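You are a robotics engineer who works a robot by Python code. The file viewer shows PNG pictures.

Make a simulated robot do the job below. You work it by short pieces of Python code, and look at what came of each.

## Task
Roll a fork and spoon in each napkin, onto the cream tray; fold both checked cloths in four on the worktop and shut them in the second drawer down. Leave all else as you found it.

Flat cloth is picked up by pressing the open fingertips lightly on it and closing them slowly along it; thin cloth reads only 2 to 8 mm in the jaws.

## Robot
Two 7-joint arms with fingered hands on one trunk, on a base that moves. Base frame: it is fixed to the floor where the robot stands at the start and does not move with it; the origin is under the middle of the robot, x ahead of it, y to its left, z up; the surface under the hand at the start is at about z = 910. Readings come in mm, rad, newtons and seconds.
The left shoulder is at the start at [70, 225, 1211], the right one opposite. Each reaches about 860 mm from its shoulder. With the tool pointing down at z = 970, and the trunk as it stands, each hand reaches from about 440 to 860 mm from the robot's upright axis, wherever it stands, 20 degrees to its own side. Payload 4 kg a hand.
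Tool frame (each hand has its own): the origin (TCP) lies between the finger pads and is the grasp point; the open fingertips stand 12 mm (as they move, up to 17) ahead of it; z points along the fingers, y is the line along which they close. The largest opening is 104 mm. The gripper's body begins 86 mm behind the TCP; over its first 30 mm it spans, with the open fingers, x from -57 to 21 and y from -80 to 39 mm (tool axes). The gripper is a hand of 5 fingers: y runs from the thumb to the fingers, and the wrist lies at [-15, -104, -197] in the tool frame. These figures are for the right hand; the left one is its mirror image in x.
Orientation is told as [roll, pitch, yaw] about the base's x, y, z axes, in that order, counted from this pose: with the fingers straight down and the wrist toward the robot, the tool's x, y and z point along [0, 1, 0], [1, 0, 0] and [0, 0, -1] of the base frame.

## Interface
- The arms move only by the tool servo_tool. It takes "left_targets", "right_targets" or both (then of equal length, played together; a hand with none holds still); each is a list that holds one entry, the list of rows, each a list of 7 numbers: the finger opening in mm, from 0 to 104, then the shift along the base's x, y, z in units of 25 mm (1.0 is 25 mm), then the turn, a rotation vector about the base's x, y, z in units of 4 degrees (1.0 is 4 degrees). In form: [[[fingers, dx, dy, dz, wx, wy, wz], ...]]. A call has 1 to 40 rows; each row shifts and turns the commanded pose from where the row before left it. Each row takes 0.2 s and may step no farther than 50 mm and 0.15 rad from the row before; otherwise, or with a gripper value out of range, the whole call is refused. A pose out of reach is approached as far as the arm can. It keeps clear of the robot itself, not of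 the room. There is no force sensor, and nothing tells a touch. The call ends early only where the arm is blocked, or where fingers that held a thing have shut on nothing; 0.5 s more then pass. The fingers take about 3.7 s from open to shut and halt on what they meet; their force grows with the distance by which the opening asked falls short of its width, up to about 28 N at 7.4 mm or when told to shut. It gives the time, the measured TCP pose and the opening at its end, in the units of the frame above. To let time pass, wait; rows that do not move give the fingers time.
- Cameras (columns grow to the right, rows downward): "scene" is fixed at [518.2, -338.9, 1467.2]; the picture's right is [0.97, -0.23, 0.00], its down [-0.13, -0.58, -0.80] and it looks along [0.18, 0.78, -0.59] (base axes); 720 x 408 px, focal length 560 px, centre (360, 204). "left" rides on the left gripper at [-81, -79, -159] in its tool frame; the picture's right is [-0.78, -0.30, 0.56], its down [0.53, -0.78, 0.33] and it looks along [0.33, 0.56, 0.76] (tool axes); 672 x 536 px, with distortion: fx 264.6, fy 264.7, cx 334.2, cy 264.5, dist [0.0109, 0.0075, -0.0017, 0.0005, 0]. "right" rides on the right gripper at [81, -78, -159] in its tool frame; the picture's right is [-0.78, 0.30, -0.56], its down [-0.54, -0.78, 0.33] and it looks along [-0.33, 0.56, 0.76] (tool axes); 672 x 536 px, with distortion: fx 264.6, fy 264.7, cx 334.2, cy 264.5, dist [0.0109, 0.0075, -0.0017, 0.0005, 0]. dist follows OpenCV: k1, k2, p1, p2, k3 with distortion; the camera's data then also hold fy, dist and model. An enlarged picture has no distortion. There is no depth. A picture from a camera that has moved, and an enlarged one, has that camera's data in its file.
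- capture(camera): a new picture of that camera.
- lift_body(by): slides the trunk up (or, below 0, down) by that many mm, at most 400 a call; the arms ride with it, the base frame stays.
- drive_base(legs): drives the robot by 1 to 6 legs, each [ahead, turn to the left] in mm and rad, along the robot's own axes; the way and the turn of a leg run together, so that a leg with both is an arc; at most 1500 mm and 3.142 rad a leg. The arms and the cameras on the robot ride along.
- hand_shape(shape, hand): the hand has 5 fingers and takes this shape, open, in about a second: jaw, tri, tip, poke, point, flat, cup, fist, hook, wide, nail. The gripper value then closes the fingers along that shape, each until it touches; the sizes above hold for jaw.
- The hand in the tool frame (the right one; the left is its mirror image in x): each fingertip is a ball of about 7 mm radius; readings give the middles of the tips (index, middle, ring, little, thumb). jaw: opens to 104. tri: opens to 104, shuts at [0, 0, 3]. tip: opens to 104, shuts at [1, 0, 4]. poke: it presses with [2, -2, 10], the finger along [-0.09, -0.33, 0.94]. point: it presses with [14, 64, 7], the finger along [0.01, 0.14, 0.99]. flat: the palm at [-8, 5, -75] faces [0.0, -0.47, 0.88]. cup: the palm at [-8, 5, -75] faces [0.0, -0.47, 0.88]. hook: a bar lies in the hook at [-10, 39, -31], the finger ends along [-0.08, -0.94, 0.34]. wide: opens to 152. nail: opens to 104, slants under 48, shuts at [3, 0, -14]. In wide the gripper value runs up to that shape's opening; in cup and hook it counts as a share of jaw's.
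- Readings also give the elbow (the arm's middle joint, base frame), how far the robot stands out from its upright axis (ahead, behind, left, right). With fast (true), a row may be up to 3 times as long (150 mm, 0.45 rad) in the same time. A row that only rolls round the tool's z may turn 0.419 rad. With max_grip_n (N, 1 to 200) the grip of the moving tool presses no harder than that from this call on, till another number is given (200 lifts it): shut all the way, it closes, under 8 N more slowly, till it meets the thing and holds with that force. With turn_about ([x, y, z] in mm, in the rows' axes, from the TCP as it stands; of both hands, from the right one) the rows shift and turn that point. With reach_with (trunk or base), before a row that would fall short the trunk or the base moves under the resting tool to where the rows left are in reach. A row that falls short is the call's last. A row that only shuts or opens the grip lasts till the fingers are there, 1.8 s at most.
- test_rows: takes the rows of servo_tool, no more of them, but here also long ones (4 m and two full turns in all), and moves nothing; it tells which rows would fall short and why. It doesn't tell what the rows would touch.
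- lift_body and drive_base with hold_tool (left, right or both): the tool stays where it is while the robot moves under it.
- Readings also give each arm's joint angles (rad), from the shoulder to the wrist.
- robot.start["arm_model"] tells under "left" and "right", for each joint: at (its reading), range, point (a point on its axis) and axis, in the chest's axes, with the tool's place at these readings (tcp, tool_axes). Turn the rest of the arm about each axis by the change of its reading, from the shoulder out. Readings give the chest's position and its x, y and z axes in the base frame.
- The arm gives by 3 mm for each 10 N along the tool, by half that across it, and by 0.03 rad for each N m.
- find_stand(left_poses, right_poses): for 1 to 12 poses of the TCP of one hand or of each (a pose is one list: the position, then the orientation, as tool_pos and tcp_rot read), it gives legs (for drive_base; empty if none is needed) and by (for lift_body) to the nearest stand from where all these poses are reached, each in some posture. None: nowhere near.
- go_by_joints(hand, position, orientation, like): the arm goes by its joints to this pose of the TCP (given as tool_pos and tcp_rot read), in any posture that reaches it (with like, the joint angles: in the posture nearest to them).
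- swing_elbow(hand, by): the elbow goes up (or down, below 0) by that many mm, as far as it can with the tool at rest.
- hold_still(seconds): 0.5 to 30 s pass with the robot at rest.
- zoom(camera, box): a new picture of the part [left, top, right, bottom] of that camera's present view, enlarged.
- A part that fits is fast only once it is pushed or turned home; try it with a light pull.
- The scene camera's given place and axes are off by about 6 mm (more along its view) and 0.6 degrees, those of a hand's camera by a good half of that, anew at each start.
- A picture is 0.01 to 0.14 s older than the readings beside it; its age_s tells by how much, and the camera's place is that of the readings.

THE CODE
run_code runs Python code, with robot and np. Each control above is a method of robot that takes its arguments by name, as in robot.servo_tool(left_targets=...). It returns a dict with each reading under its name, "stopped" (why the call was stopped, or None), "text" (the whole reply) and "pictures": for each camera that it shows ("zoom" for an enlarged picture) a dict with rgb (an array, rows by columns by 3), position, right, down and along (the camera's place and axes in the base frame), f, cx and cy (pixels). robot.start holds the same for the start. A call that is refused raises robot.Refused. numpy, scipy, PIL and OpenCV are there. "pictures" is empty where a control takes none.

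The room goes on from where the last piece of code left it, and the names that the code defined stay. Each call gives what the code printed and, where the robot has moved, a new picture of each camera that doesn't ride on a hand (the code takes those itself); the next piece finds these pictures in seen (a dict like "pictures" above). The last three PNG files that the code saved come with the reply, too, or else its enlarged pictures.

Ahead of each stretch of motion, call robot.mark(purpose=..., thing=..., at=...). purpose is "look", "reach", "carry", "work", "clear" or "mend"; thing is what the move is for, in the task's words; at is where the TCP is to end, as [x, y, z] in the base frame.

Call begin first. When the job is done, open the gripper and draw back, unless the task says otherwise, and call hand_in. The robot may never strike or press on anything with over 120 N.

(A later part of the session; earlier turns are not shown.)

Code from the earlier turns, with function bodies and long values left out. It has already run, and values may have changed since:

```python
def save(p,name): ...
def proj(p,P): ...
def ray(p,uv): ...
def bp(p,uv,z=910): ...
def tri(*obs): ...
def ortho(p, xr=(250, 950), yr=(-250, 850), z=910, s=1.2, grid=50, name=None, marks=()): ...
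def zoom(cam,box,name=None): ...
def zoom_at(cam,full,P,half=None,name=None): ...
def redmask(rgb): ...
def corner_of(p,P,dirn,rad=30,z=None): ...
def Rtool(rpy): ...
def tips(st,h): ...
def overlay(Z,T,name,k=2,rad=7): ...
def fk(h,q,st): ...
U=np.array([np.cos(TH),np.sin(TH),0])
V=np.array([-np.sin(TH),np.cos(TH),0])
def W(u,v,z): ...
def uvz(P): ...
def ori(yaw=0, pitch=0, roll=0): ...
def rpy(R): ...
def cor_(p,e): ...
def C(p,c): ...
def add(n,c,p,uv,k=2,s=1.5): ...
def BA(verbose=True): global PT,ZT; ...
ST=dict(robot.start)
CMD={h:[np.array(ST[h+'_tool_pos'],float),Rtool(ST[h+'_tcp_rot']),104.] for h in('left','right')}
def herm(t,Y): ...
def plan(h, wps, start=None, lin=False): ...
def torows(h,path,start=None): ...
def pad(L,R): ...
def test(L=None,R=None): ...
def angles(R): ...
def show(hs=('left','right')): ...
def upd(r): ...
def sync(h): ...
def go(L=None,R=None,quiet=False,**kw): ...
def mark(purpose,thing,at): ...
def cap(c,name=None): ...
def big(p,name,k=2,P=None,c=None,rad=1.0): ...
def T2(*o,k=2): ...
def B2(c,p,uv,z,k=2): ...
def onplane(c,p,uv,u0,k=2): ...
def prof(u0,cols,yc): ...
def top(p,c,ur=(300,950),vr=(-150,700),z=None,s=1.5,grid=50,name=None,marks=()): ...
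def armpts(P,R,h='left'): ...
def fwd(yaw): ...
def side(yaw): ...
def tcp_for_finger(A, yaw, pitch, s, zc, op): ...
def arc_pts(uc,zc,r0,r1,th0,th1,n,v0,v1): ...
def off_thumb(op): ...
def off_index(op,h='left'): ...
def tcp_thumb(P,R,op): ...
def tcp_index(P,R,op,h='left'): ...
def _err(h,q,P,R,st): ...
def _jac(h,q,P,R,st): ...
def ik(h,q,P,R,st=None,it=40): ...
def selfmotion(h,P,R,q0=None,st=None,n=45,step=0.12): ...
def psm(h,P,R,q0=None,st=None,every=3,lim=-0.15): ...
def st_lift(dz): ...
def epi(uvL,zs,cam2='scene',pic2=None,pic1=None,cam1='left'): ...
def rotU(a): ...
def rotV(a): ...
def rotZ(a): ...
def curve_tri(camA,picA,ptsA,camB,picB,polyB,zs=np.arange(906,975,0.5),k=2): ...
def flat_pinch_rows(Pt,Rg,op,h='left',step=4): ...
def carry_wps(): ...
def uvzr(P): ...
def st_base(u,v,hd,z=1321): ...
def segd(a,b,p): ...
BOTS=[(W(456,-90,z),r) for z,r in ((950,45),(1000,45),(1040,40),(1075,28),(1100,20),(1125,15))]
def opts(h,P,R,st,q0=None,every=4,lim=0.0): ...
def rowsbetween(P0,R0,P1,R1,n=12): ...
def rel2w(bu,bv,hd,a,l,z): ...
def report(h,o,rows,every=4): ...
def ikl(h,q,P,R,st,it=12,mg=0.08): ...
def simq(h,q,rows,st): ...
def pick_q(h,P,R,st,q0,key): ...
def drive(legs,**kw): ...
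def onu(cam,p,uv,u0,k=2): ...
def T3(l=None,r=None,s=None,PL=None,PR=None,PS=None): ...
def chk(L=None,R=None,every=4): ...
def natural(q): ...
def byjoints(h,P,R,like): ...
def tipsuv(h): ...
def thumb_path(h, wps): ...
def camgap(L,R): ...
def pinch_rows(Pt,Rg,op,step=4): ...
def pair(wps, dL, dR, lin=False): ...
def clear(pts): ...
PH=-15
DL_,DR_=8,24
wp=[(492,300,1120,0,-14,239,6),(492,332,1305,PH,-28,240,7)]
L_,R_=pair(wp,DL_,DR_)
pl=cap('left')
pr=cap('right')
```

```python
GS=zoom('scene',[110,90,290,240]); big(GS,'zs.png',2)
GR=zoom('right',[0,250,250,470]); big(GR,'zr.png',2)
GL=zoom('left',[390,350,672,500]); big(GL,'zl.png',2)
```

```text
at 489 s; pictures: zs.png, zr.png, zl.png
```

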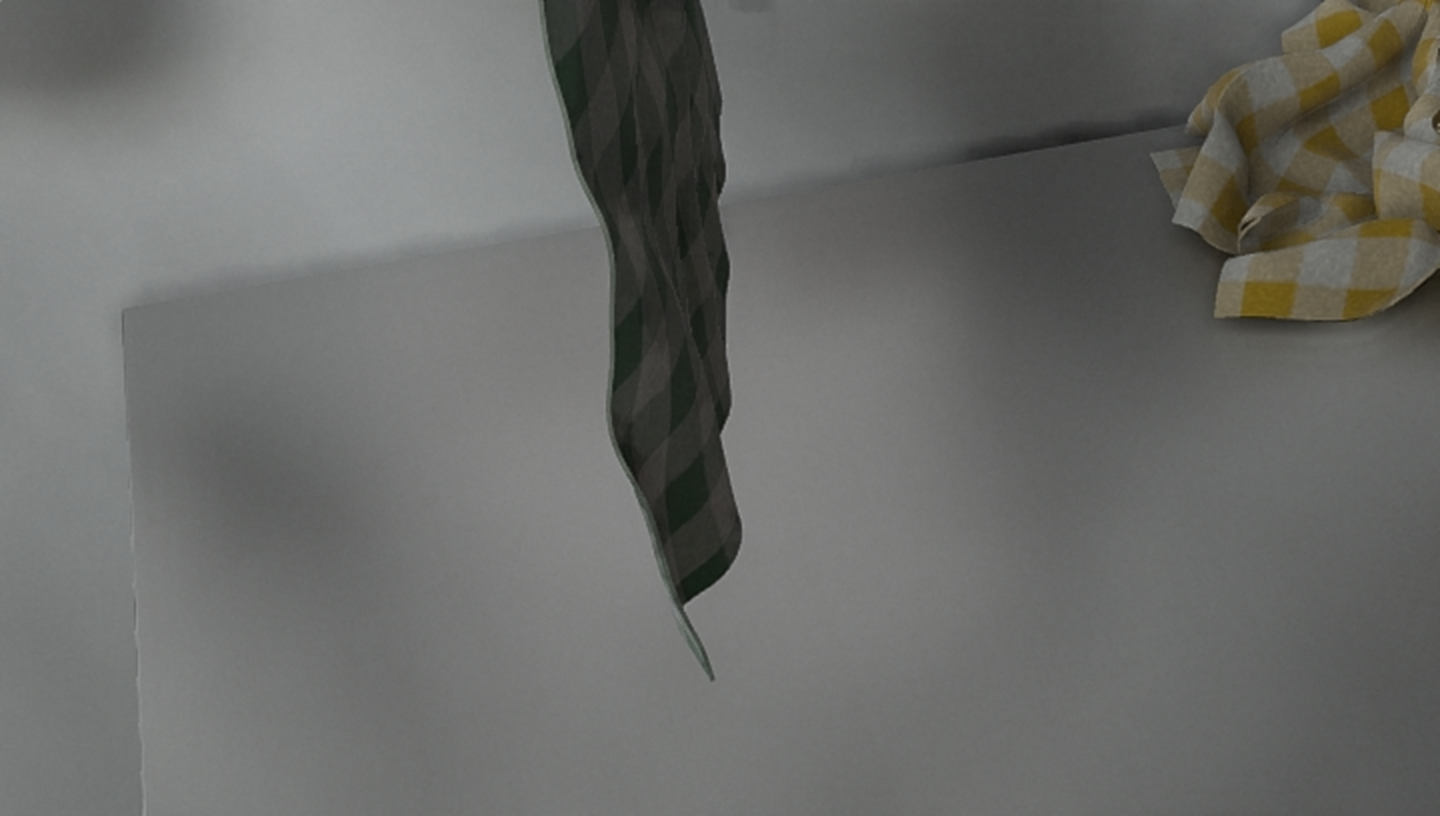

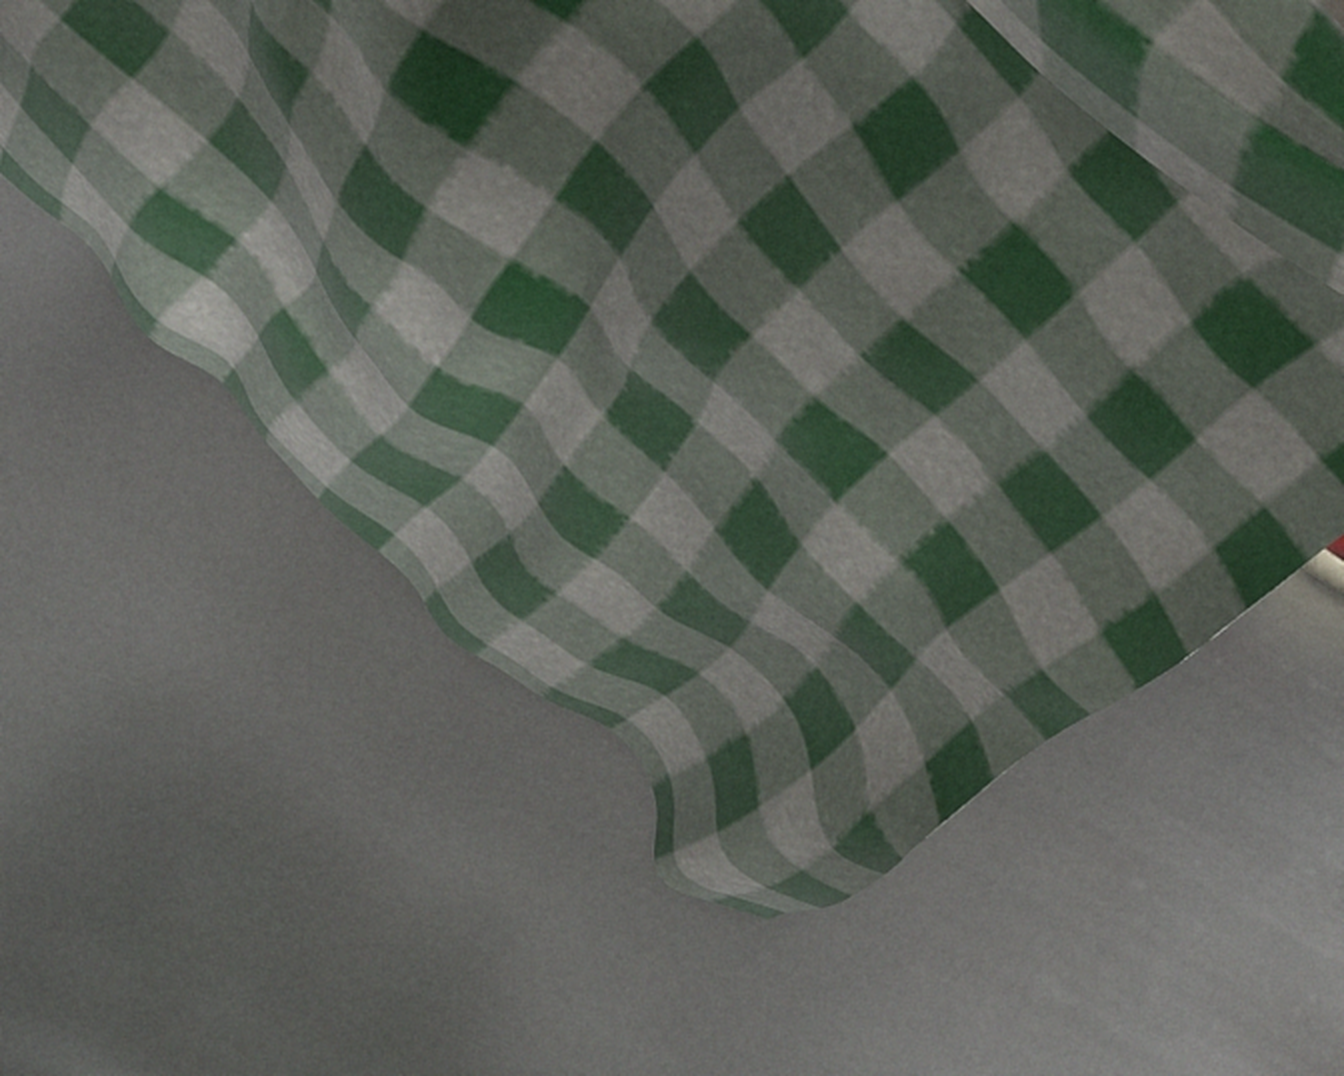

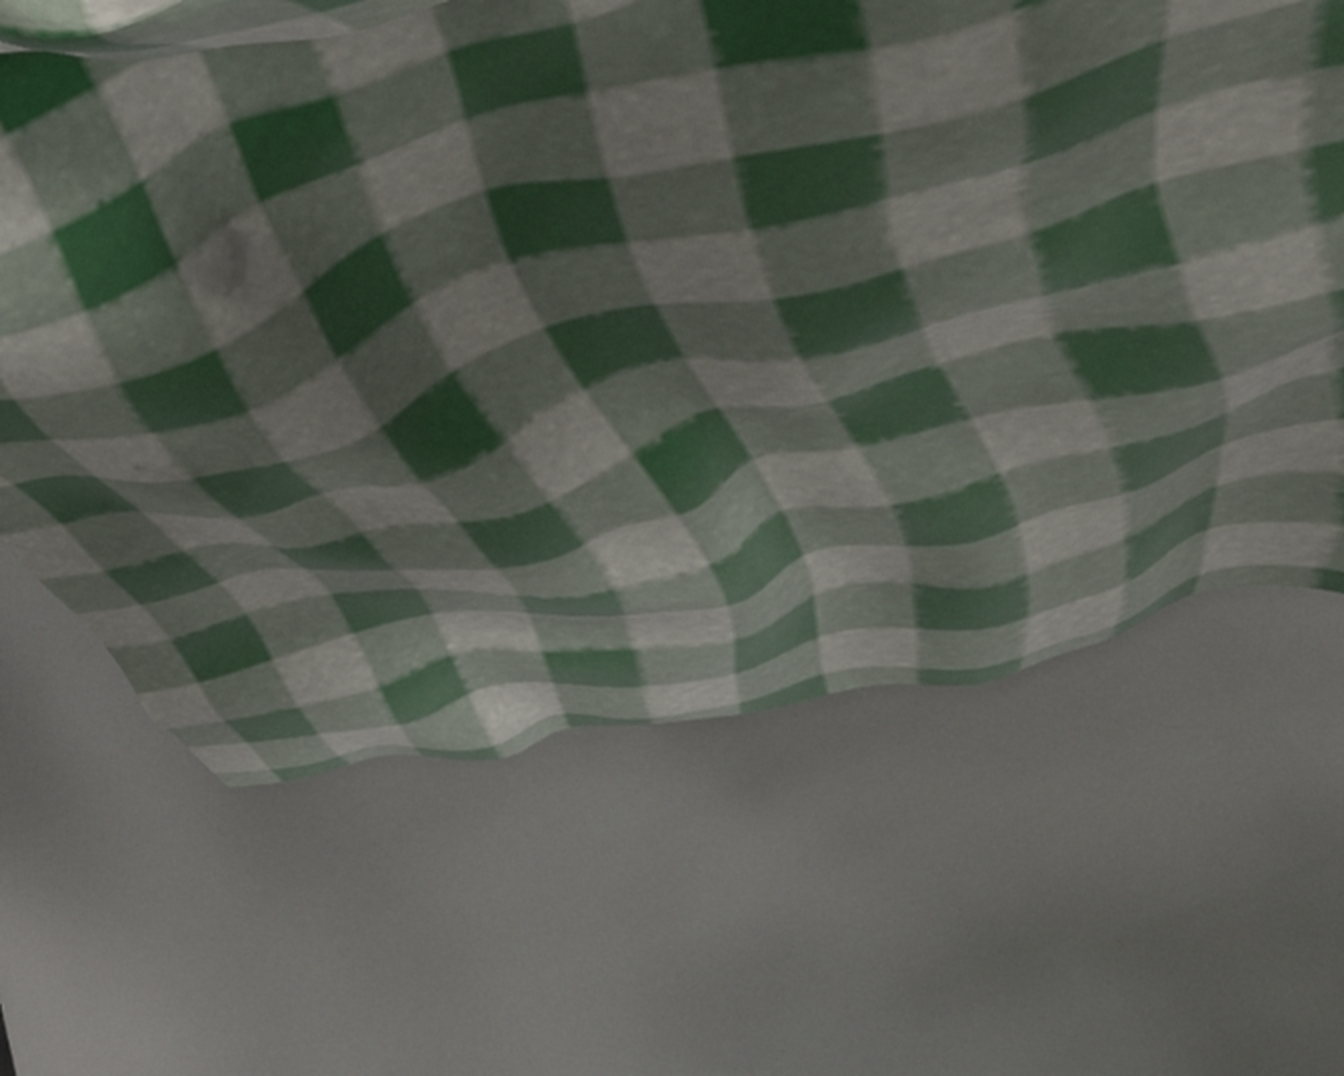

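```python
print('B corner',T3(None,(775,917),(713,681)))
print('mid',T3((500,757),(155,338)))
print('mid2',T3((828,692),(383,549)))
print('mid3',T3((1195,592),(625,725)))
```

```text
B corner (array([482.1, 248.5, 987.8]), array([0.1, 0.1]))
mid (array([ 515.3,  450.3, 1004.4]), array([0.6, 0.6]))
mid2 (array([506.6, 380.5, 992.1]), array([0.6, 0.6]))
mid3 (array([499.7, 308.8, 989.7]), array([1.6, 1.6]))
at 489 s; pictures: none, as the robot has not moved
```

```python
mark('work','green checked cloth',W(690,415,1055))
wp=[(478,348,1240,PH,-26,239,3,-16),(503,342,1207,PH,-24,239,2,-16),(572,324,1140,PH,-18,239,4,-16),(660,300,1062,PH,-10,239,5,-16)]
L_,R_=pair(wp,DL_,DR_)
chk(L_,R_,every=7)
go(L=L_,R=R_)
pl=cap('left'); pr=cap('right'); big(pl,'l.png',2); big(pr,'r.png',2)
ps=cap('scene'); big(ps,'s.png',2)
```

```text
left
  tcp [ 567.  449. 1165.] elb [ 218.  536. 1066.] wr [ 401.  485. 1311.] q [ 0.6  0.3 -0.1  2.1  0.4 -1.5  0.1] m 0.44 j4 e 0.000 gaps [546.  54. 999.]
  tcp [ 691.  415. 1054.] elb [ 279.  487. 1097.] wr [ 557.  447. 1230.] q [ 0.8  0.2 -0.3  1.4  0.3 -1.3  0. ] m 0.57 j2 e 0.000 gaps [484. 103. 129.]
right
  tcp [ 505.  218. 1181.] elb [ 404. -121. 1387.] wr [ 341.  177. 1327.] q [ 1.8  0.4 -1.8  2.2  0.7 -1.6  1.8] m 0.31 j4 e 0.000 gaps [199. 429. 419.]
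  tcp [ 629.  185. 1070.] elb [ 406. -136. 1332.] wr [ 496.  148. 1246.] q [ 1.6  0.5 -1.9  1.7  0.7 -1.1  1.5] m 0.69 j3 e 0.000 gaps [126. 458. 364.]
left uvz [ 689.8  414.1 1054.2] ypr [ -7.  -10.    0.2] gap 6.2 | err [-1.1 -1.3  0.2] [ 0.2 -0.   0. ] | elbow uvz [ 278.7  499.  1101. ] q [0.76, 0.21, -0.33, 1.4, 0.35, -1.24, 0.09]
right uvz [ 629.8  183.7 1070. ] ypr [  9.3 -10.2  -0.1] gap 9.2 | err [ 0.7 -0.9  0. ] [-0.1 -0.2  0.3] | elbow uvz [ 405.  -136.8 1333. ] q [1.63, 0.47, -1.88, 1.71, 0.71, -1.08, 1.51]
clock 492.3 base [-24.3, 180.7, 0.223] chest z 1321.7
at 492 s; pictures: scene, l.png, r.png, s.png
```

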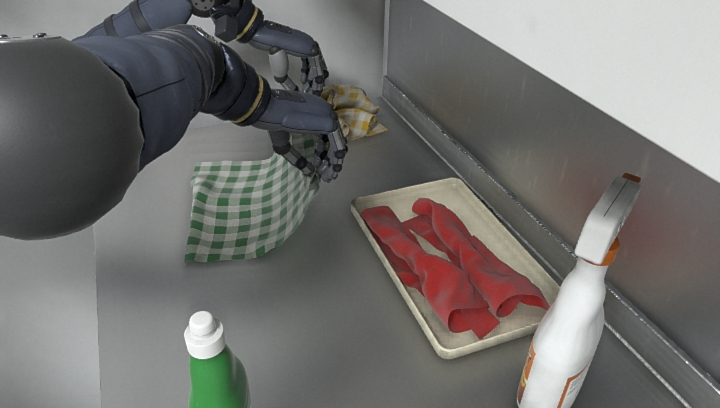

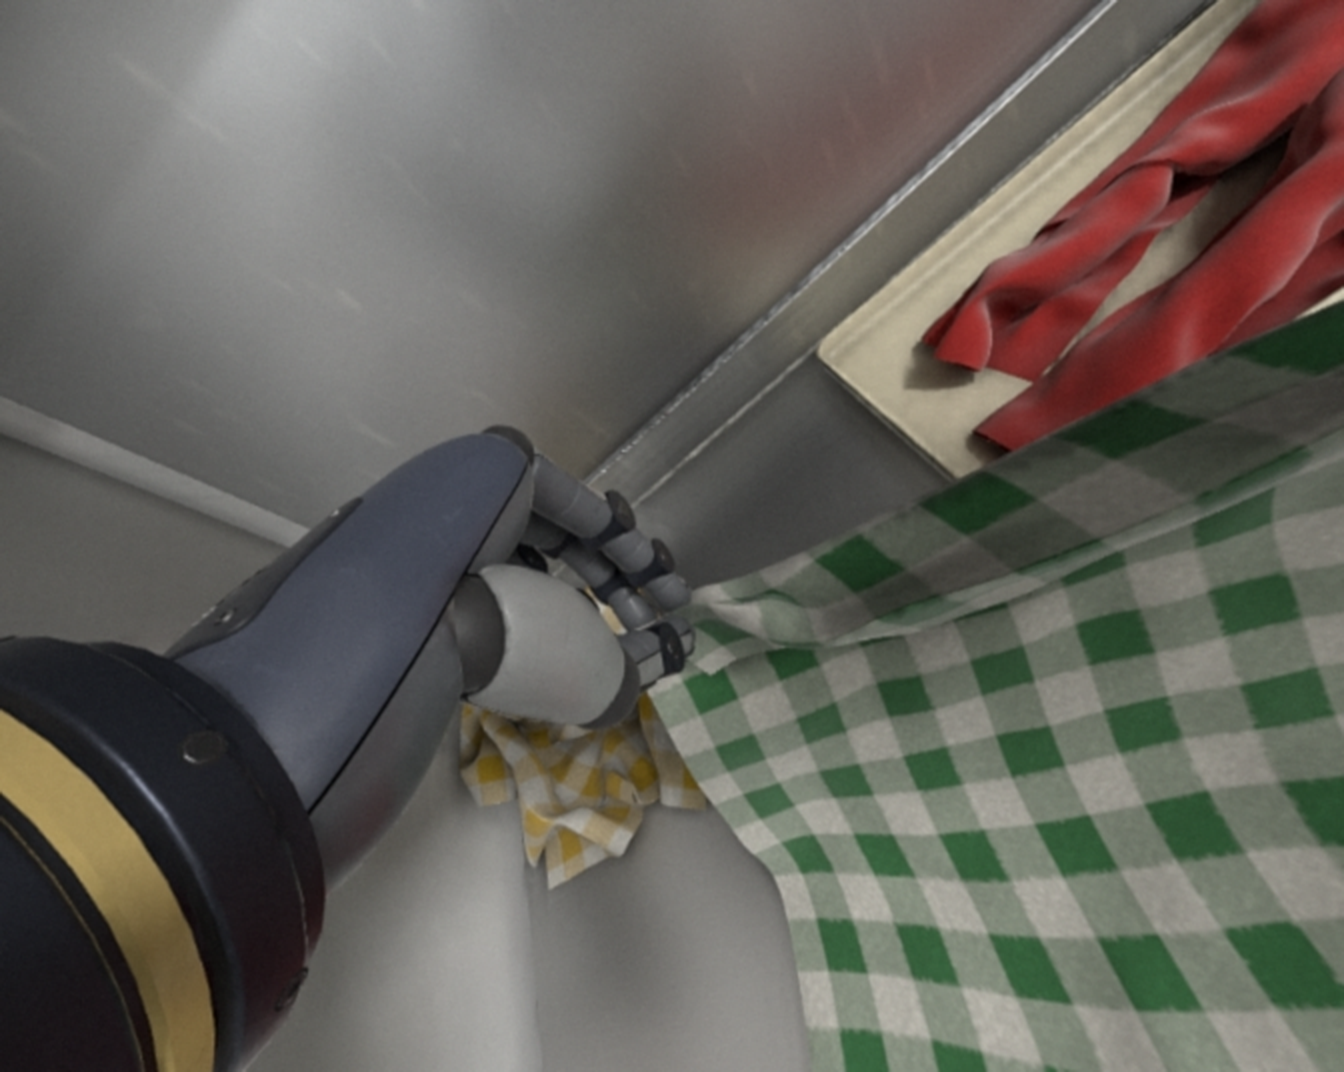

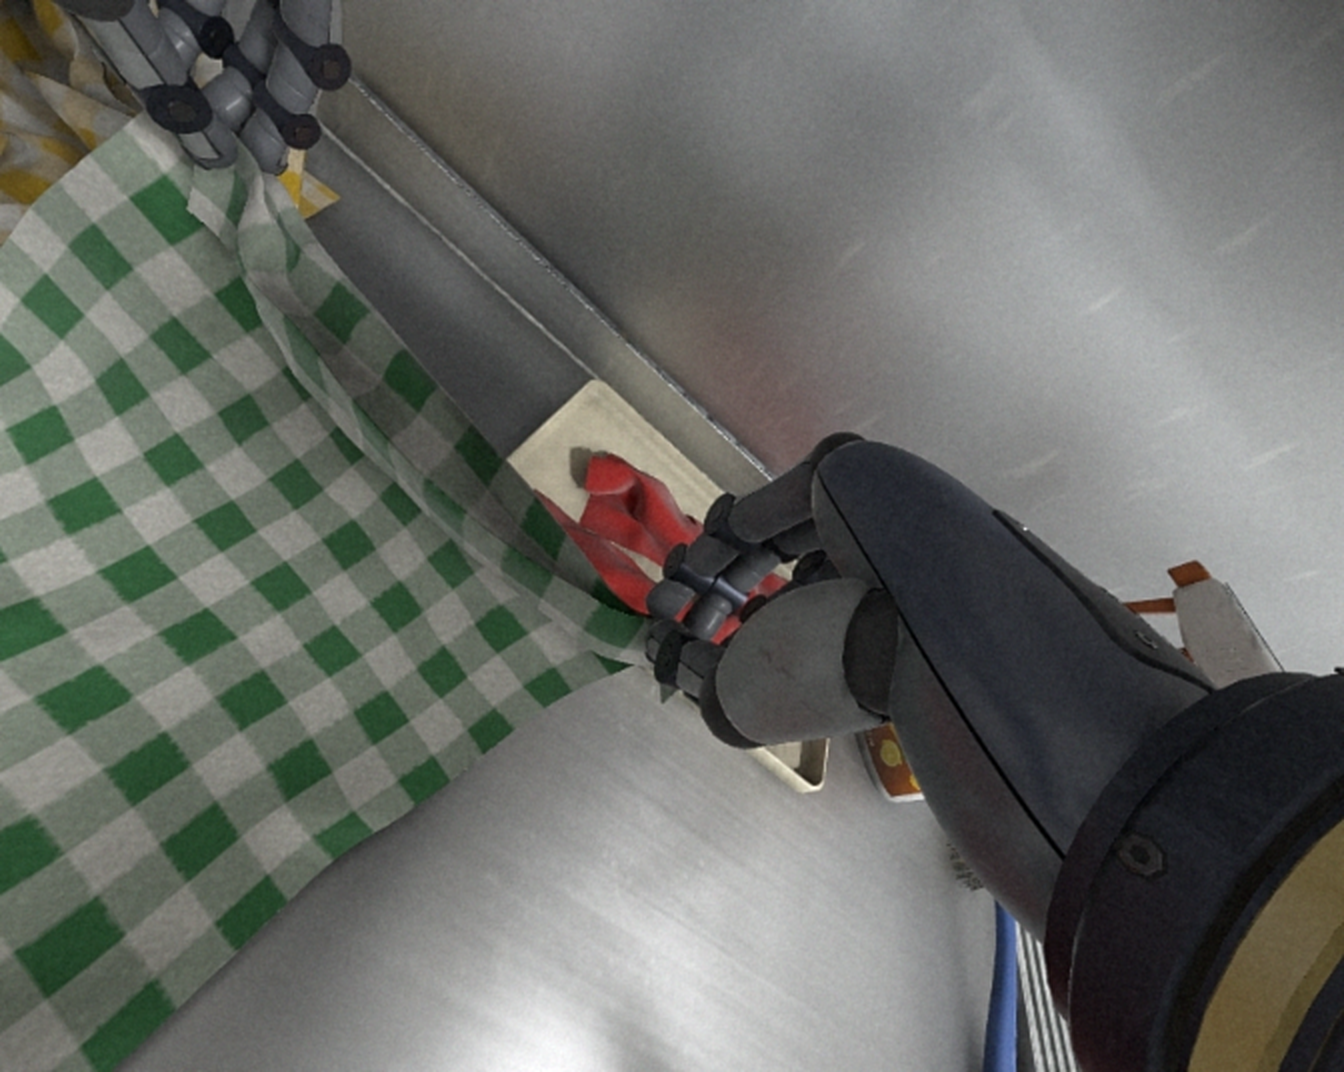

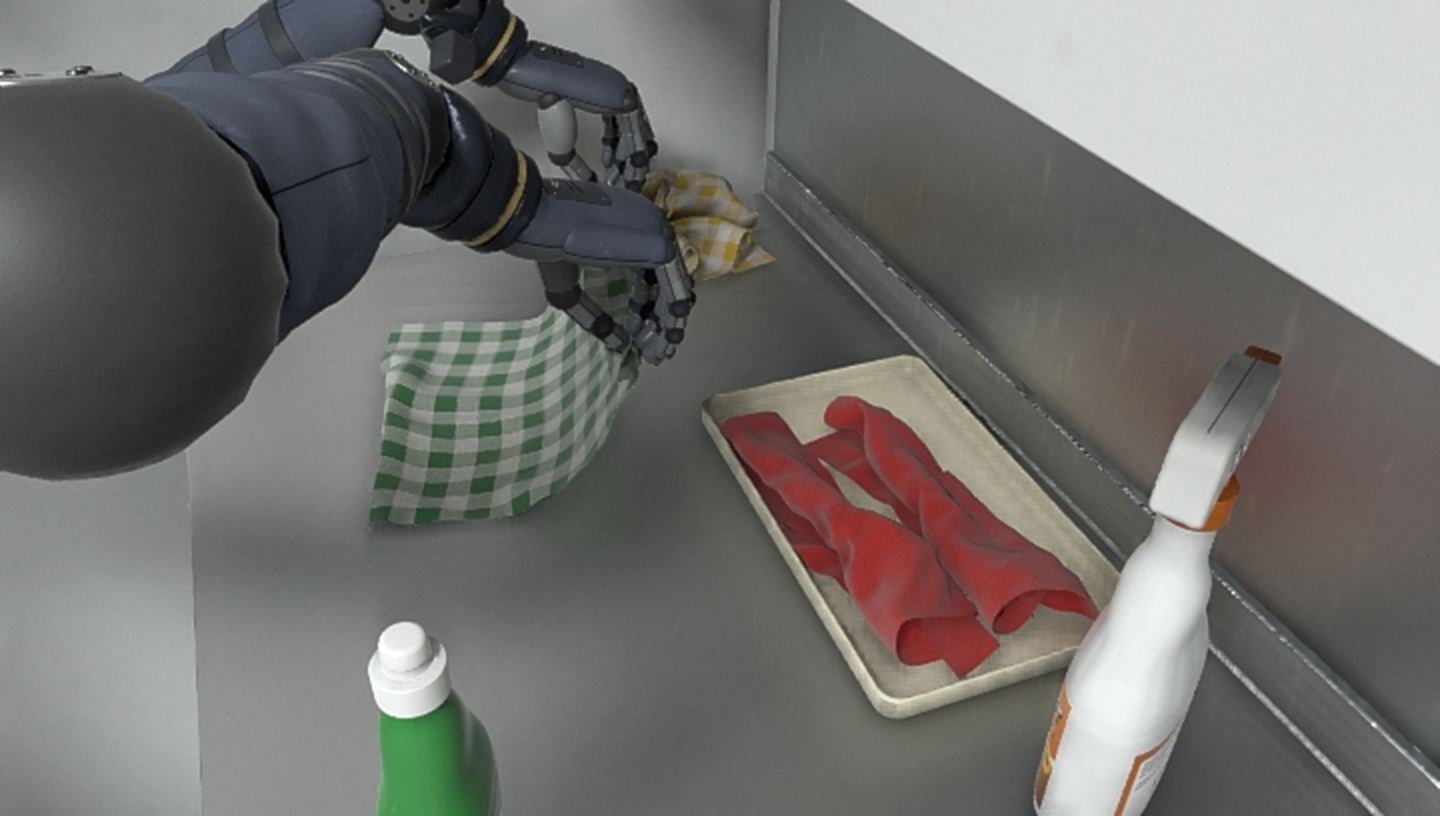

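```python
GS=zoom('scene',[160,130,350,280]); big(GS,'zs.png',2)
top(GS,'scene',(420,720),(160,540),z=913,s=3,grid=20,name='ts.png')
```

```text
at 492 s; pictures: zs.png, ts.png
```

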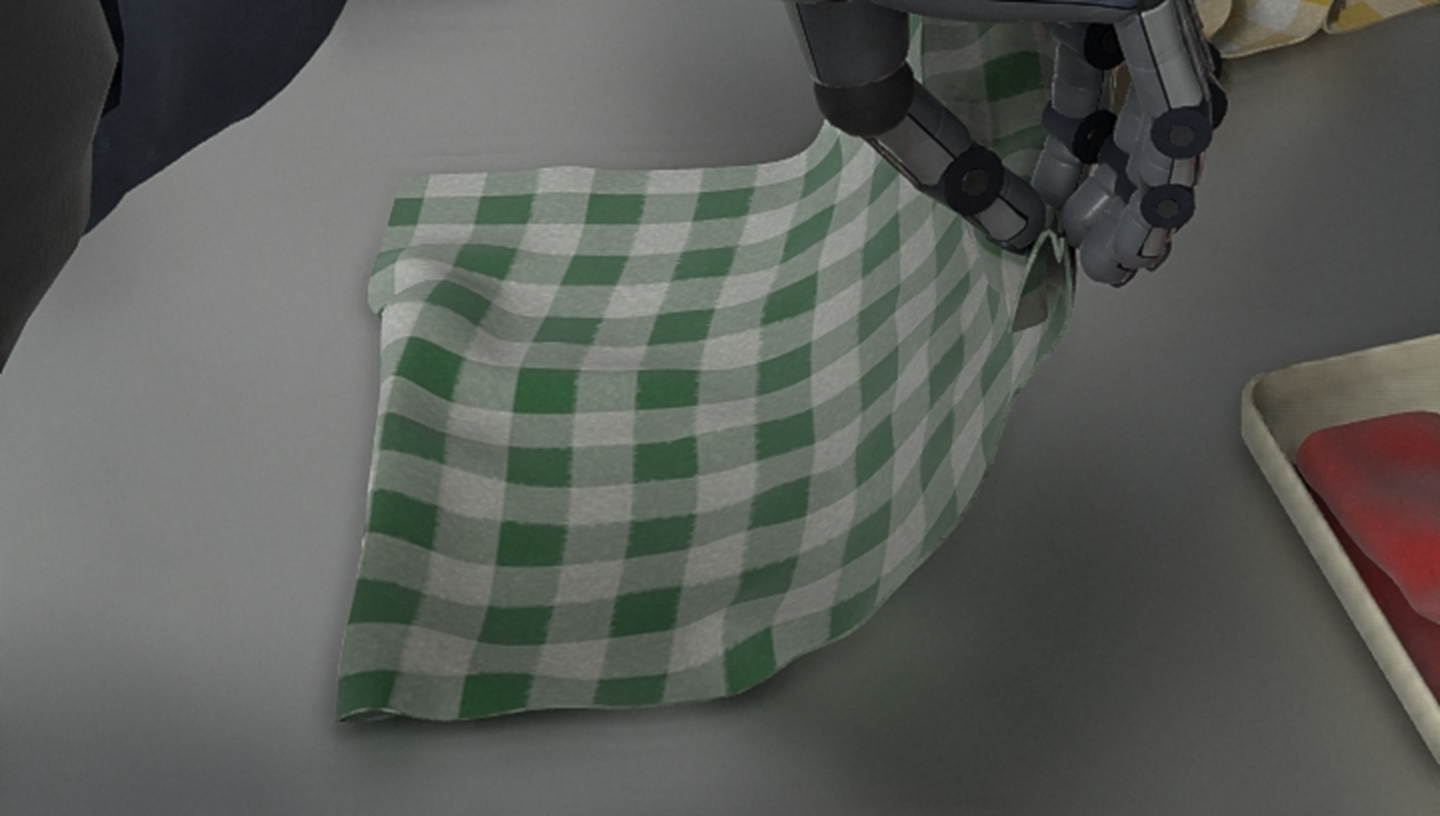

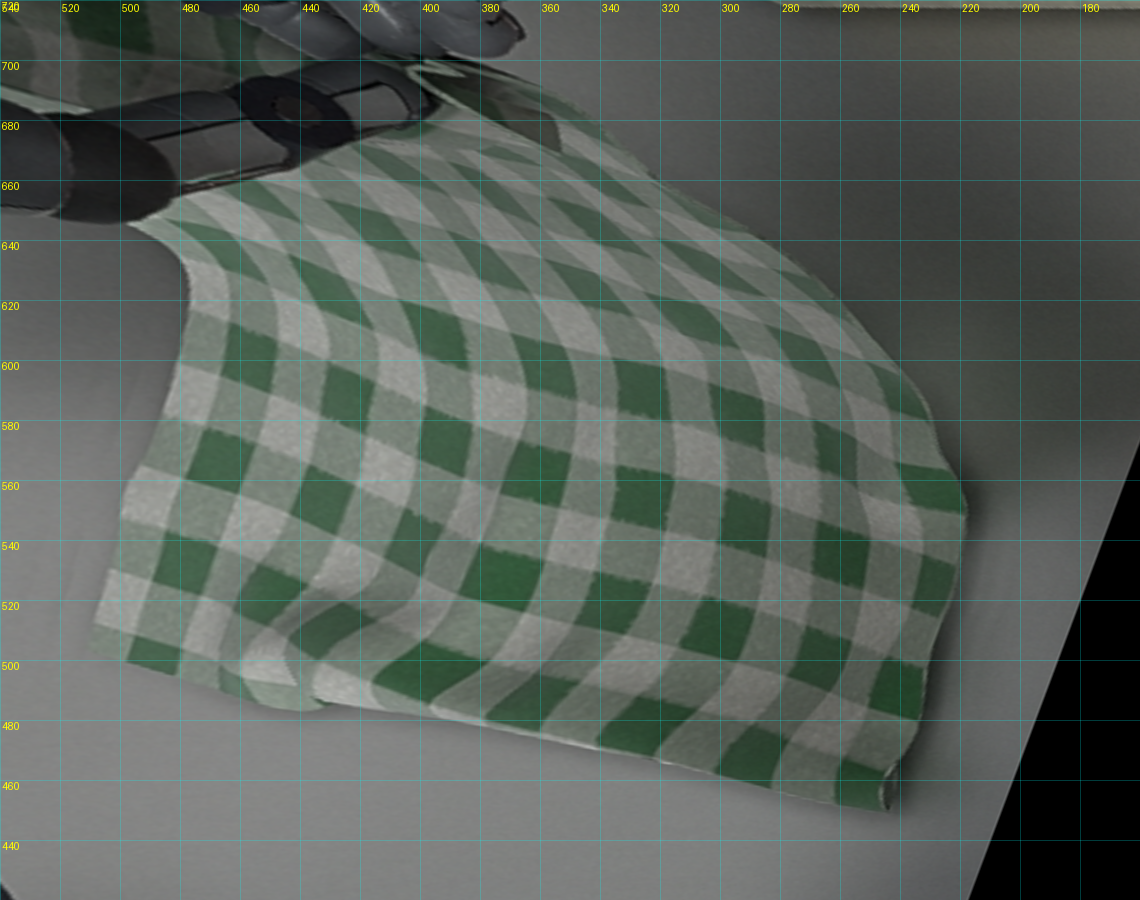

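```python
def chain(path,L=315,curl=25,mu=0.35,lg=25,drag=0.0,T=None,tau=0.15):
    # path: list of (u,z) rows, 0.2 s apart, starting at rest; returns the final node positions
    n=16; ds=L/n; dt=4e-4; g=9810.
    P=np.array(path,float); T=T or 0.2*len(P)+0.4
    k0=np.zeros(n-1); k0[-3:]=np.radians(curl)/3*2.2
    B=g*lg**3          # bending stiffness per unit mass/length
    x=np.stack([np.full(n+1,P[0,0]),P[0,1]-ds*np.arange(n+1)],1); v=np.zeros_like(x); h=P[0].copy()
    t=-0.6
    while t<T:
        tt=np.clip(t/0.2,0,len(P)-1); i=min(int(tt),len(P)-2); aim=P[i]+(P[i+1]-P[i])*(tt-i)
        h+=(aim-h)*dt/tau
        e=x[1:]-x[:-1]; l=np.linalg.norm(e,axis=1); d=e/l[:,None]; nr=np.stack([-d[:,1],d[:,0]],1)
        F=np.zeros_like(x); F[:,1]-=g
        fs=(1.2e6*(l-ds)+300*((v[1:]-v[:-1])*d).sum(1))[:,None]*d; F[:-1]+=fs; F[1:]-=fs
        a=np.arctan2(d[:-1,0]*d[1:,1]-d[:-1,1]*d[1:,0],(d[:-1]*d[1:]).sum(1)); w=((v[1:]-v[:-1])*nr).sum(1)/l
        M=B/ds**3*((a-k0)+0.004*(w[1:]-w[:-1]))
        F[:-2]-=M[:,None]*nr[:-1]; F[1:-1]+=M[:,None]*(nr[:-1]+nr[1:]); F[2:]-=M[:,None]*nr[1:]
        F-=v*(drag+(8 if t<0 else 0))
        pen=912-x[:,1]; N=np.where(pen>0,np.maximum(6e5*pen-300*v[:,1],0),0); F[:,1]+=N; F[:,0]-=mu*N*np.tanh(v[:,0]/15)
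        v+=F*dt; x+=v*dt; v[0]=0; x[0]=h; t+=dt
    return x
old=[(492,1305),(488,1290),(481,1262),(478,1240),(487,1222),(503,1207),(519,1192),(536,1175),(554,1157),(572,1140),(592,1121),(615,1101),(637,1082),(654,1067),(660,1062)]
mid=[(470,1245),(518,1238),(564,1220),(604,1192),(636,1155),(655,1112),(664,1066)]
fast=[(470,1245),(550,1230),(620,1185),(655,1120),(664,1066)]
import time as _t; t0=_t.time()
for nm,pa in (('old',old),('mid',mid),('fast',fast)):
    for curl,mu in ((25,0.25),(45,0.25),(45,0.5)):
        x=chain(pa,curl=curl,mu=mu,drag=1.0); print(nm,curl,mu,'tip',np.round(x[-1]),'min u',round(x[:,0].min()),'tucked' if x[-1,0]>x[:,0].min()+5 else 'flat')
print(_t.time()-t0)
```

```text
old 25 0.25 tip [530. 912.] min u 510 tucked
old 45 0.25 tip [532. 912.] min u 512 tucked
old 45 0.5 tip [498. 912.] min u 479 tucked
mid 25 0.25 tip [543. 912.] min u 543 flat
mid 45 0.25 tip [654. 914.] min u 556 tucked
mid 45 0.5 tip [547. 912.] min u 528 tucked
fast 25 0.25 tip [552. 912.] min u 552 flat
fast 45 0.25 tip [548. 912.] min u 548 flat
fast 45 0.5 tip [536. 912.] min u 536 flat
4.46727728843689
at 492 s; pictures: none, as the robot has not moved
```

```python
def chainB(paths,pars,L=315,lg=25,T=1.7,tau=0.15):
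    # batch: every path with every (curl,mu,drag,lg,tau)
    n=16; ds=L/n; dt=4e-4; g=9810.
    m=max(len(p) for p in paths); PP=np.array([list(p)+[p[-1]]*(m-len(p)) for p in paths],float)
    PP=np.repeat(PP,len(pars),0); pr_=np.tile(np.array(pars,float),(len(paths),1)); N_=len(PP)
    k0=np.zeros((N_,n-1)); k0[:,-3:]=np.radians(pr_[:,:1])/3*2.2; mu=pr_[:,1:2]; drag=pr_[:,2][:,None,None]; B=g*pr_[:,3:4]**3; tau=pr_[:,4:5]
    x=np.stack([np.repeat(PP[:,0,0][:,None],n+1,1),PP[:,0,1][:,None]-ds*np.arange(n+1)],2); v=np.zeros_like(x); h=PP[:,0].copy(); t=-0.5
    while t<T:
        tt=np.clip(t/0.2,0,m-1); i=min(int(tt),m-2); aim=PP[:,i]+(PP[:,i+1]-PP[:,i])*(tt-i); h+=(aim-h)*dt/tau
        e=x[:,1:]-x[:,:-1]; l=np.hypot(e[...,0],e[...,1]); d=e/l[...,None]; nr=np.stack([-d[...,1],d[...,0]],2); dv=v[:,1:]-v[:,:-1]
        F=np.zeros_like(x); F[...,1]-=g
        fs=(1.2e6*(l-ds)+300*(dv*d).sum(2))[...,None]*d; F[:,:-1]+=fs; F[:,1:]-=fs
        a=np.arctan2(d[:,:-1,0]*d[:,1:,1]-d[:,:-1,1]*d[:,1:,0],(d[:,:-1]*d[:,1:]).sum(2)); w=(dv*nr).sum(2)/l
        M=(B/ds**3*((a-k0)+0.003*(w[:,1:]-w[:,:-1])))[...,None]
        F[:,:-2]-=M*nr[:,:-1]; F[:,1:-1]+=M*(nr[:,:-1]+nr[:,1:]); F[:,2:]-=M*nr[:,1:]
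        F-=v*(drag+(8 if t<0 else 0))
        pen=912-x[...,1]; Nn=np.where(pen>0,np.maximum(6e5*pen-300*v[...,1],0),0); F[...,1]+=Nn; F[...,0]-=mu*Nn*np.tanh(v[...,0]/15)
        v+=F*dt; x+=v*dt; v[:,0]=0; x[:,0]=h; t+=dt
    return x.reshape(len(paths),len(pars),n+1,2)
pars=[(c,m,dg,lg,ta) for c in (30,55) for m in (0.25,0.5) for dg,lg,ta in ((0.5,22,0.12),(2.5,27,0.18))]
paths=[];desc=[]
for z0 in (1245,1275):
  for du in (50,75,100):
    for z1 in (1235,1215,1195):
        for z2 in (1190,1150,1110):
            p_=[(460,z0),(460+du,z1),(min(460+2*du,620),z2),(650,min(z2-45,1100)),(660,1060)]; paths.append(p_); desc.append((z0,du,z1,z2))
X=chainB(paths,pars)
ok=(X[:,:,-1,0]<X[...,0].min(2)+5); res=sorted(zip(-ok.sum(1),np.round(X[:,:,-1,0].mean(1)),np.round(X[:,:,-1,0].std(1)),desc))
for r_ in res[:14]: print(r_)
```

```text
(np.int64(-8), np.float64(514.0), np.float64(20.0), (1275, 100, 1195, 1150))
(np.int64(-8), np.float64(522.0), np.float64(22.0), (1275, 100, 1215, 1150))
(np.int64(-8), np.float64(525.0), np.float64(22.0), (1275, 100, 1235, 1150))
(np.int64(-8), np.float64(537.0), np.float64(29.0), (1275, 100, 1195, 1190))
(np.int64(-7), np.float64(483.0), np.float64(16.0), (1275, 75, 1235, 1110))
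(np.int64(-7), np.float64(488.0), np.float64(17.0), (1245, 100, 1215, 1110))
(np.int64(-7), np.float64(490.0), np.float64(19.0), (1275, 50, 1215, 1190))
(np.int64(-7), np.float64(492.0), np.float64(16.0), (1245, 100, 1235, 1110))
(np.int64(-7), np.float64(492.0), np.float64(16.0), (1275, 100, 1215, 1110))
(np.int64(-7), np.float64(492.0), np.float64(19.0), (1245, 50, 1235, 1190))
(np.int64(-7), np.float64(494.0), np.float64(20.0), (1275, 50, 1235, 1190))
(np.int64(-7), np.float64(498.0), np.float64(17.0), (1275, 100, 1235, 1110))
(np.int64(-7), np.float64(508.0), np.float64(19.0), (1275, 75, 1215, 1150))
(np.int64(-7), np.float64(510.0), np.float64(20.0), (1245, 75, 1235, 1150))
at 492 s; pictures: none, as the robot has not moved
```

```python
mark('mend','green checked cloth',W(488,468,1270))
wp=[(605,316,1150,PH,-18,239,4,-16),(515,340,1235,PH,-24,239,4,-16),(460,354,1278,PH,-26,239,5,-16)]
L_,R_=pair(wp,DL_,DR_)
chk(L_,R_,every=13); print(test(L=L_,R=R_)['text'][:100])
go(L=L_,R=R_)
r=robot.hold_still(seconds=1.0); upd(r)
GS=zoom('scene',[110,90,290,240]); big(GS,'zs.png',2)
GR=zoom('right',[0,250,250,470]); big(GR,'zr.png',2)
```

```text
left
  tcp [ 491.  469. 1270.] elb [ 238.  581. 1110.] wr [ 314.  506. 1401.] q [ 0.7  0.5  0.   2.3  0.7 -1.8  0.3] m 0.19 j4 e 0.000 gaps [594.   9. 999.]
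right
  tcp [ 429.  239. 1286.] elb [ 387.  -81. 1462.] wr [ 253.  196. 1418.] q [ 2.   0.3 -1.5  2.3  1.  -1.8  1.9] m 0.21 j6 e 0.000 gaps [264. 410. 494.]
every row is in reach
every row is in reach
left fingertips at the last pose, as now bent (base frame): [[436.0, 520.0, 12
left uvz [ 489.5  468.4 1270.2] ypr [ -6.9 -26.2  -0. ] gap 6.2 | err [-1.5 -1.   0.2] [ 0.  -0.2  0.1] | elbow uvz [ 230.5  595.8 1116. ] q [0.7, 0.52, 0.0, 2.33, 0.68, -1.77, 0.31]
right uvz [ 430.   238.6 1285.9] ypr [  9.3 -25.9  -0.4] gap 9.2 | err [ 0.9  0.  -0.1] [-0.4 -0.   0.1] | elbow uvz [ 378.7  -82.1 1479. ] q [2.08, 0.29, -1.6, 2.3, 1.0, -1.74, 1.92]
clock 495.4 base [-24.3, 180.7, 0.223] chest z 1322.3
at 497 s; pictures: scene, zs.png, zr.png
```

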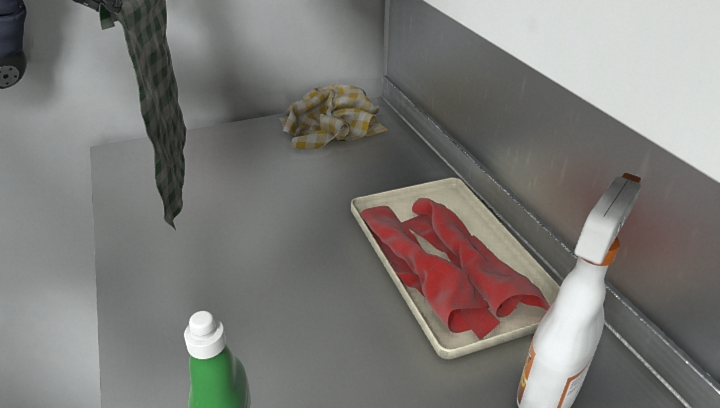

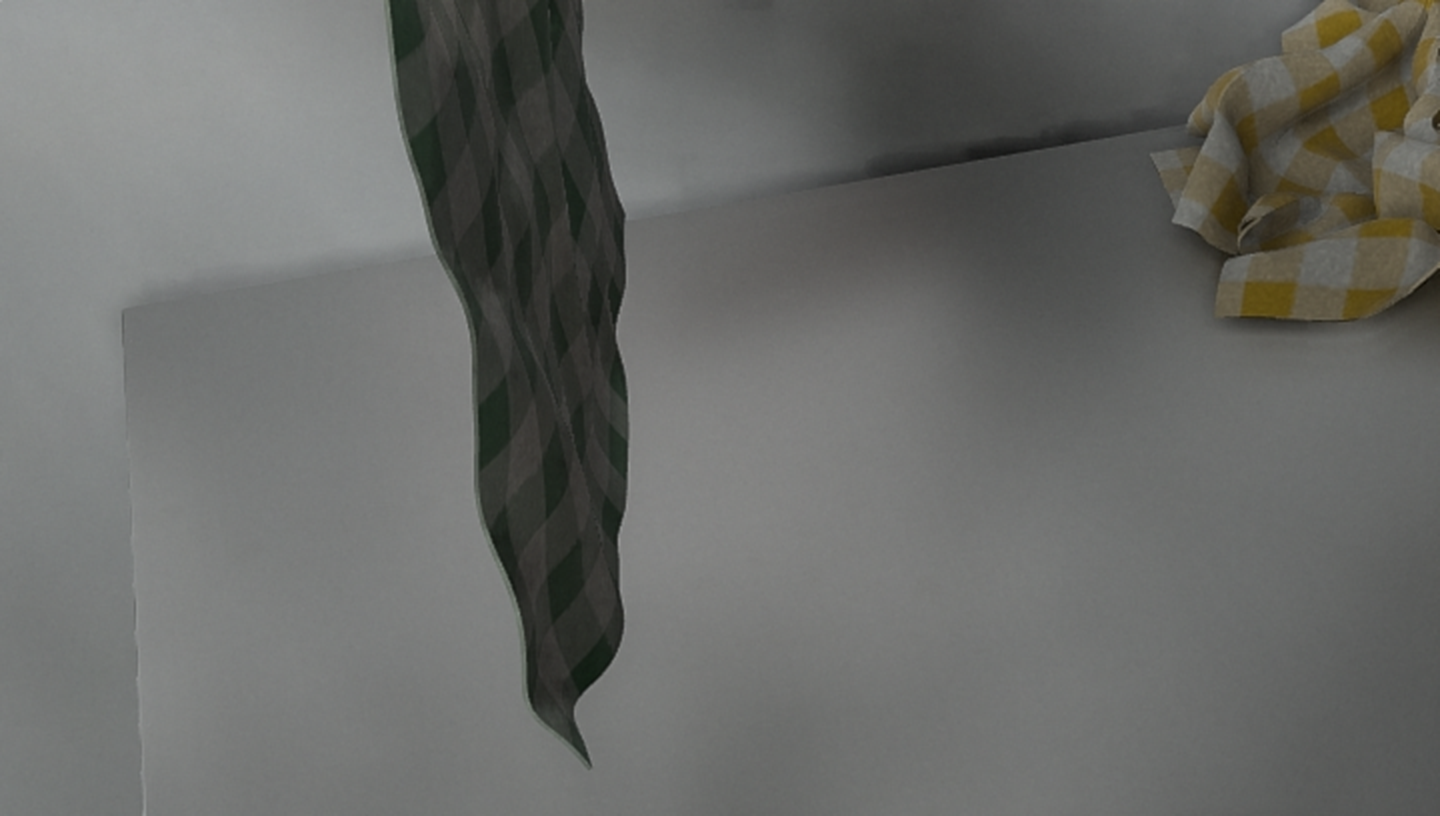

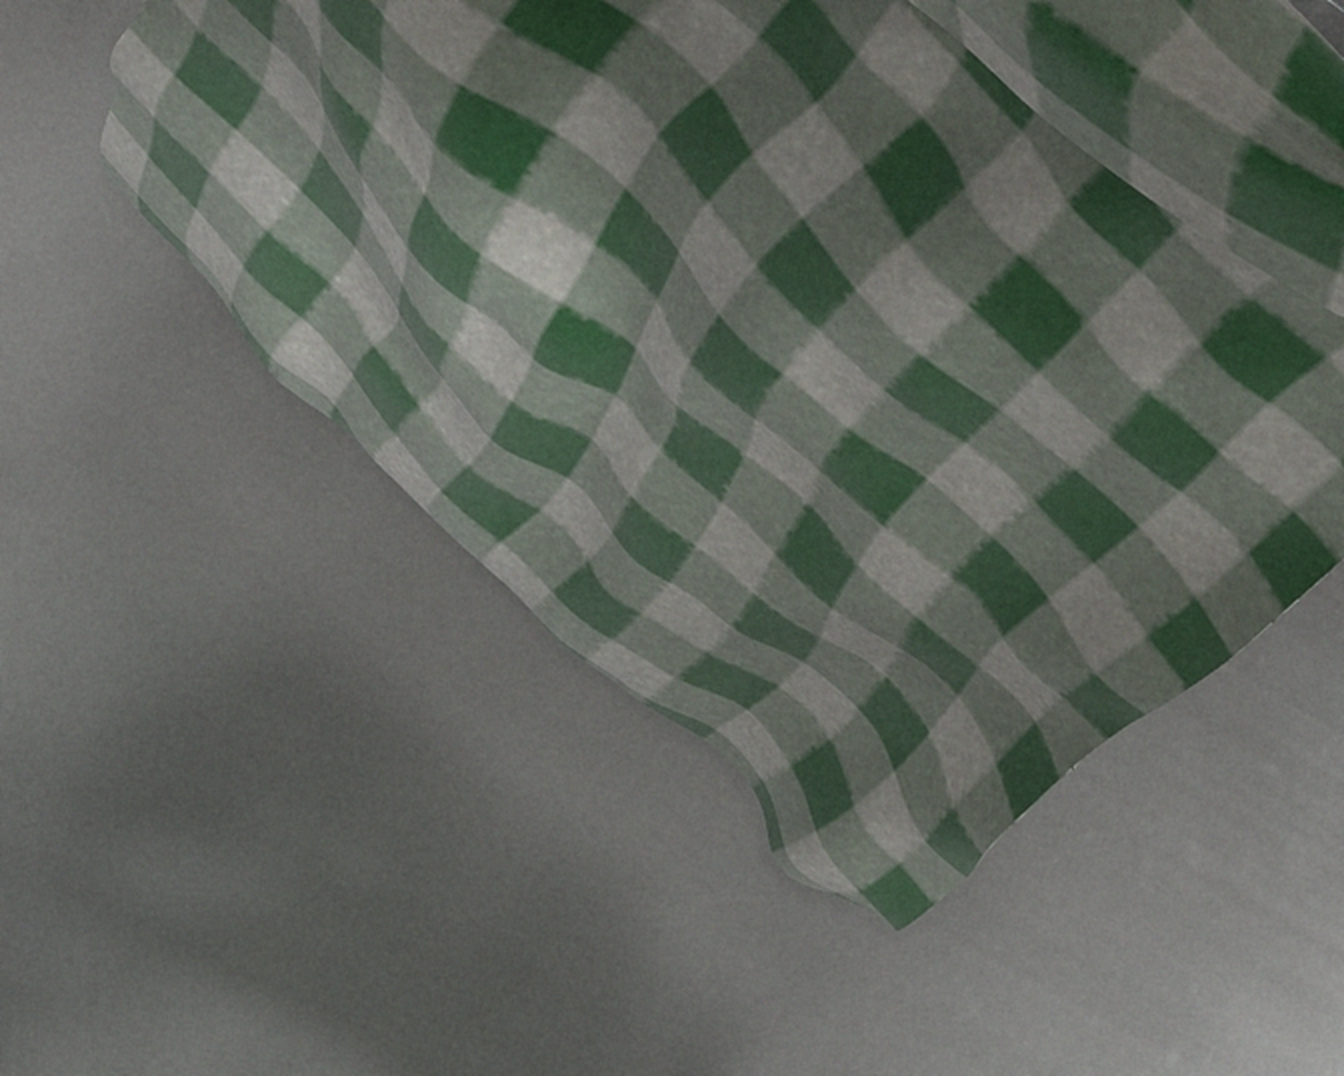

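```python
def safe(L=None,R=None,wall=20,bot=15,cam=68,pr_=True):
    out=[]
    for h,rows in (('left',L),('right',R)):
        if rows is None: continue
        o=simq(h,ST[h+'_joint angles'],rows,ST); g=np.array([clear(x[1]) for x in o]).min(0); e=max(x[2] for x in o); m=min(x[3] for x in o)
        out.append((h,np.round(g),round(e,3),round(m,2),np.round(uvz(o[-1][1][3]))))
        assert g[0]>=bot and g[1]>=wall and g[2]>=15 and e<0.02,out
    a,b=pad(L,R); n=len(a if a is not None else b)
    cg=camgap(a or [CMD['left']]*n,b or [CMD['right']]*n); assert cg>=cam,cg
    if pr_: print(out,'cam',round(cg))
r=robot.swing_elbow(hand='left',by=-28); upd(r); show(['left'])
wp=[(548,330,1208,PH,-23,239,1,-16),(615,312,1143,PH,-18,239,1,-16),(648,303,1097,PH,-13,239,1,-16),(662,299,1060,PH,-10,239,1,-16)]
L_,R_=pair(wp,DL_,DR_,lin=True)
safe(L_,R_)
print(robot.test_rows(left_targets=[torows('left',L_)],right_targets=[torows('right',R_)])['text'][:100])
for h,rows in (('left',L_),('right',R_)):
    o=simq(h,ST[h+'_joint angles'],rows,ST); Q=np.array([ST[h+'_joint angles']]+[x[0] for x in o]); print(np.round(np.abs(np.diff(Q,axis=0)).max(1)/0.2,2))
```

```text
left uvz [ 489.2  468.9 1270. ] ypr [ -6.9 -26.2  -0.1] gap 6.2 | err [-1.7 -0.5  0. ] [-0.1 -0.2  0. ] | elbow uvz [ 251.1  551.9 1100. ] q [0.71, 0.36, 0.08, 2.33, 0.59, -1.87, 0.17]
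clock 499.2 base [-24.3, 180.7, 0.223] chest z 1321.5
[('left', array([481.,  66., 128.]), np.float64(0.0), np.float64(0.42), array([ 280.,  480., 1096.])), ('right', array([133., 433., 377.]), np.float64(0.0), np.float64(0.33), array([ 406., -132., 1345.]))] cam 119
every row is in reach
left fingertips at the last pose, as now bent (base frame): [[644.0, 491.0, 10
[1.5 1.6 1.1 0.7]
[1.2 1.2 0.8 0.5]
at 499 s; pictures: scene
```

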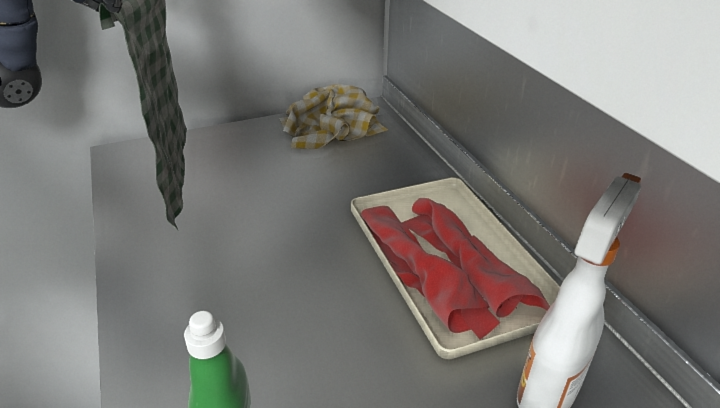

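```python
mark('work','green checked cloth',W(693,414,1052))
wp=[(548,330,1208,PH,-23,236,1,-16),(615,312,1143,PH,-18,236,1,-16),(648,303,1097,PH,-13,237,1,-16),(662,299,1060,PH,-10,238,1,-16)]
L_,R_=pair(wp,DL_,DR_,lin=True)
go(L=L_,R=R_,fast=True)
GS=zoom('scene',[160,130,350,280]); big(GS,'zs.png',2)
top(GS,'scene',(420,720),(160,540),z=913,s=3,grid=20,name='ts.png')
```

```text
left uvz [ 691.4  413.1 1052.1] ypr [ -6.7 -10.1  -0. ] gap 6.0 | err [-1.4 -0.8  0.1] [ 0.  -0.1  0.3] | elbow uvz [ 278.6  506.1 1104. ] q [0.77, 0.23, -0.37, 1.38, 0.37, -1.22, 0.13]
right uvz [ 631.5  183.7 1068.2] ypr [  9.1 -10.3  -0.2] gap 9.2 | err [ 0.3 -0.4  0.2] [-0.1 -0.3  0. ] | elbow uvz [ 406.8 -131.  1346. ] q [1.67, 0.45, -1.95, 1.7, 0.73, -1.05, 1.56]
clock 501.4 base [-24.3, 180.7, 0.223] chest z 1321.5
at 502 s; pictures: scene, zs.png, ts.png
```

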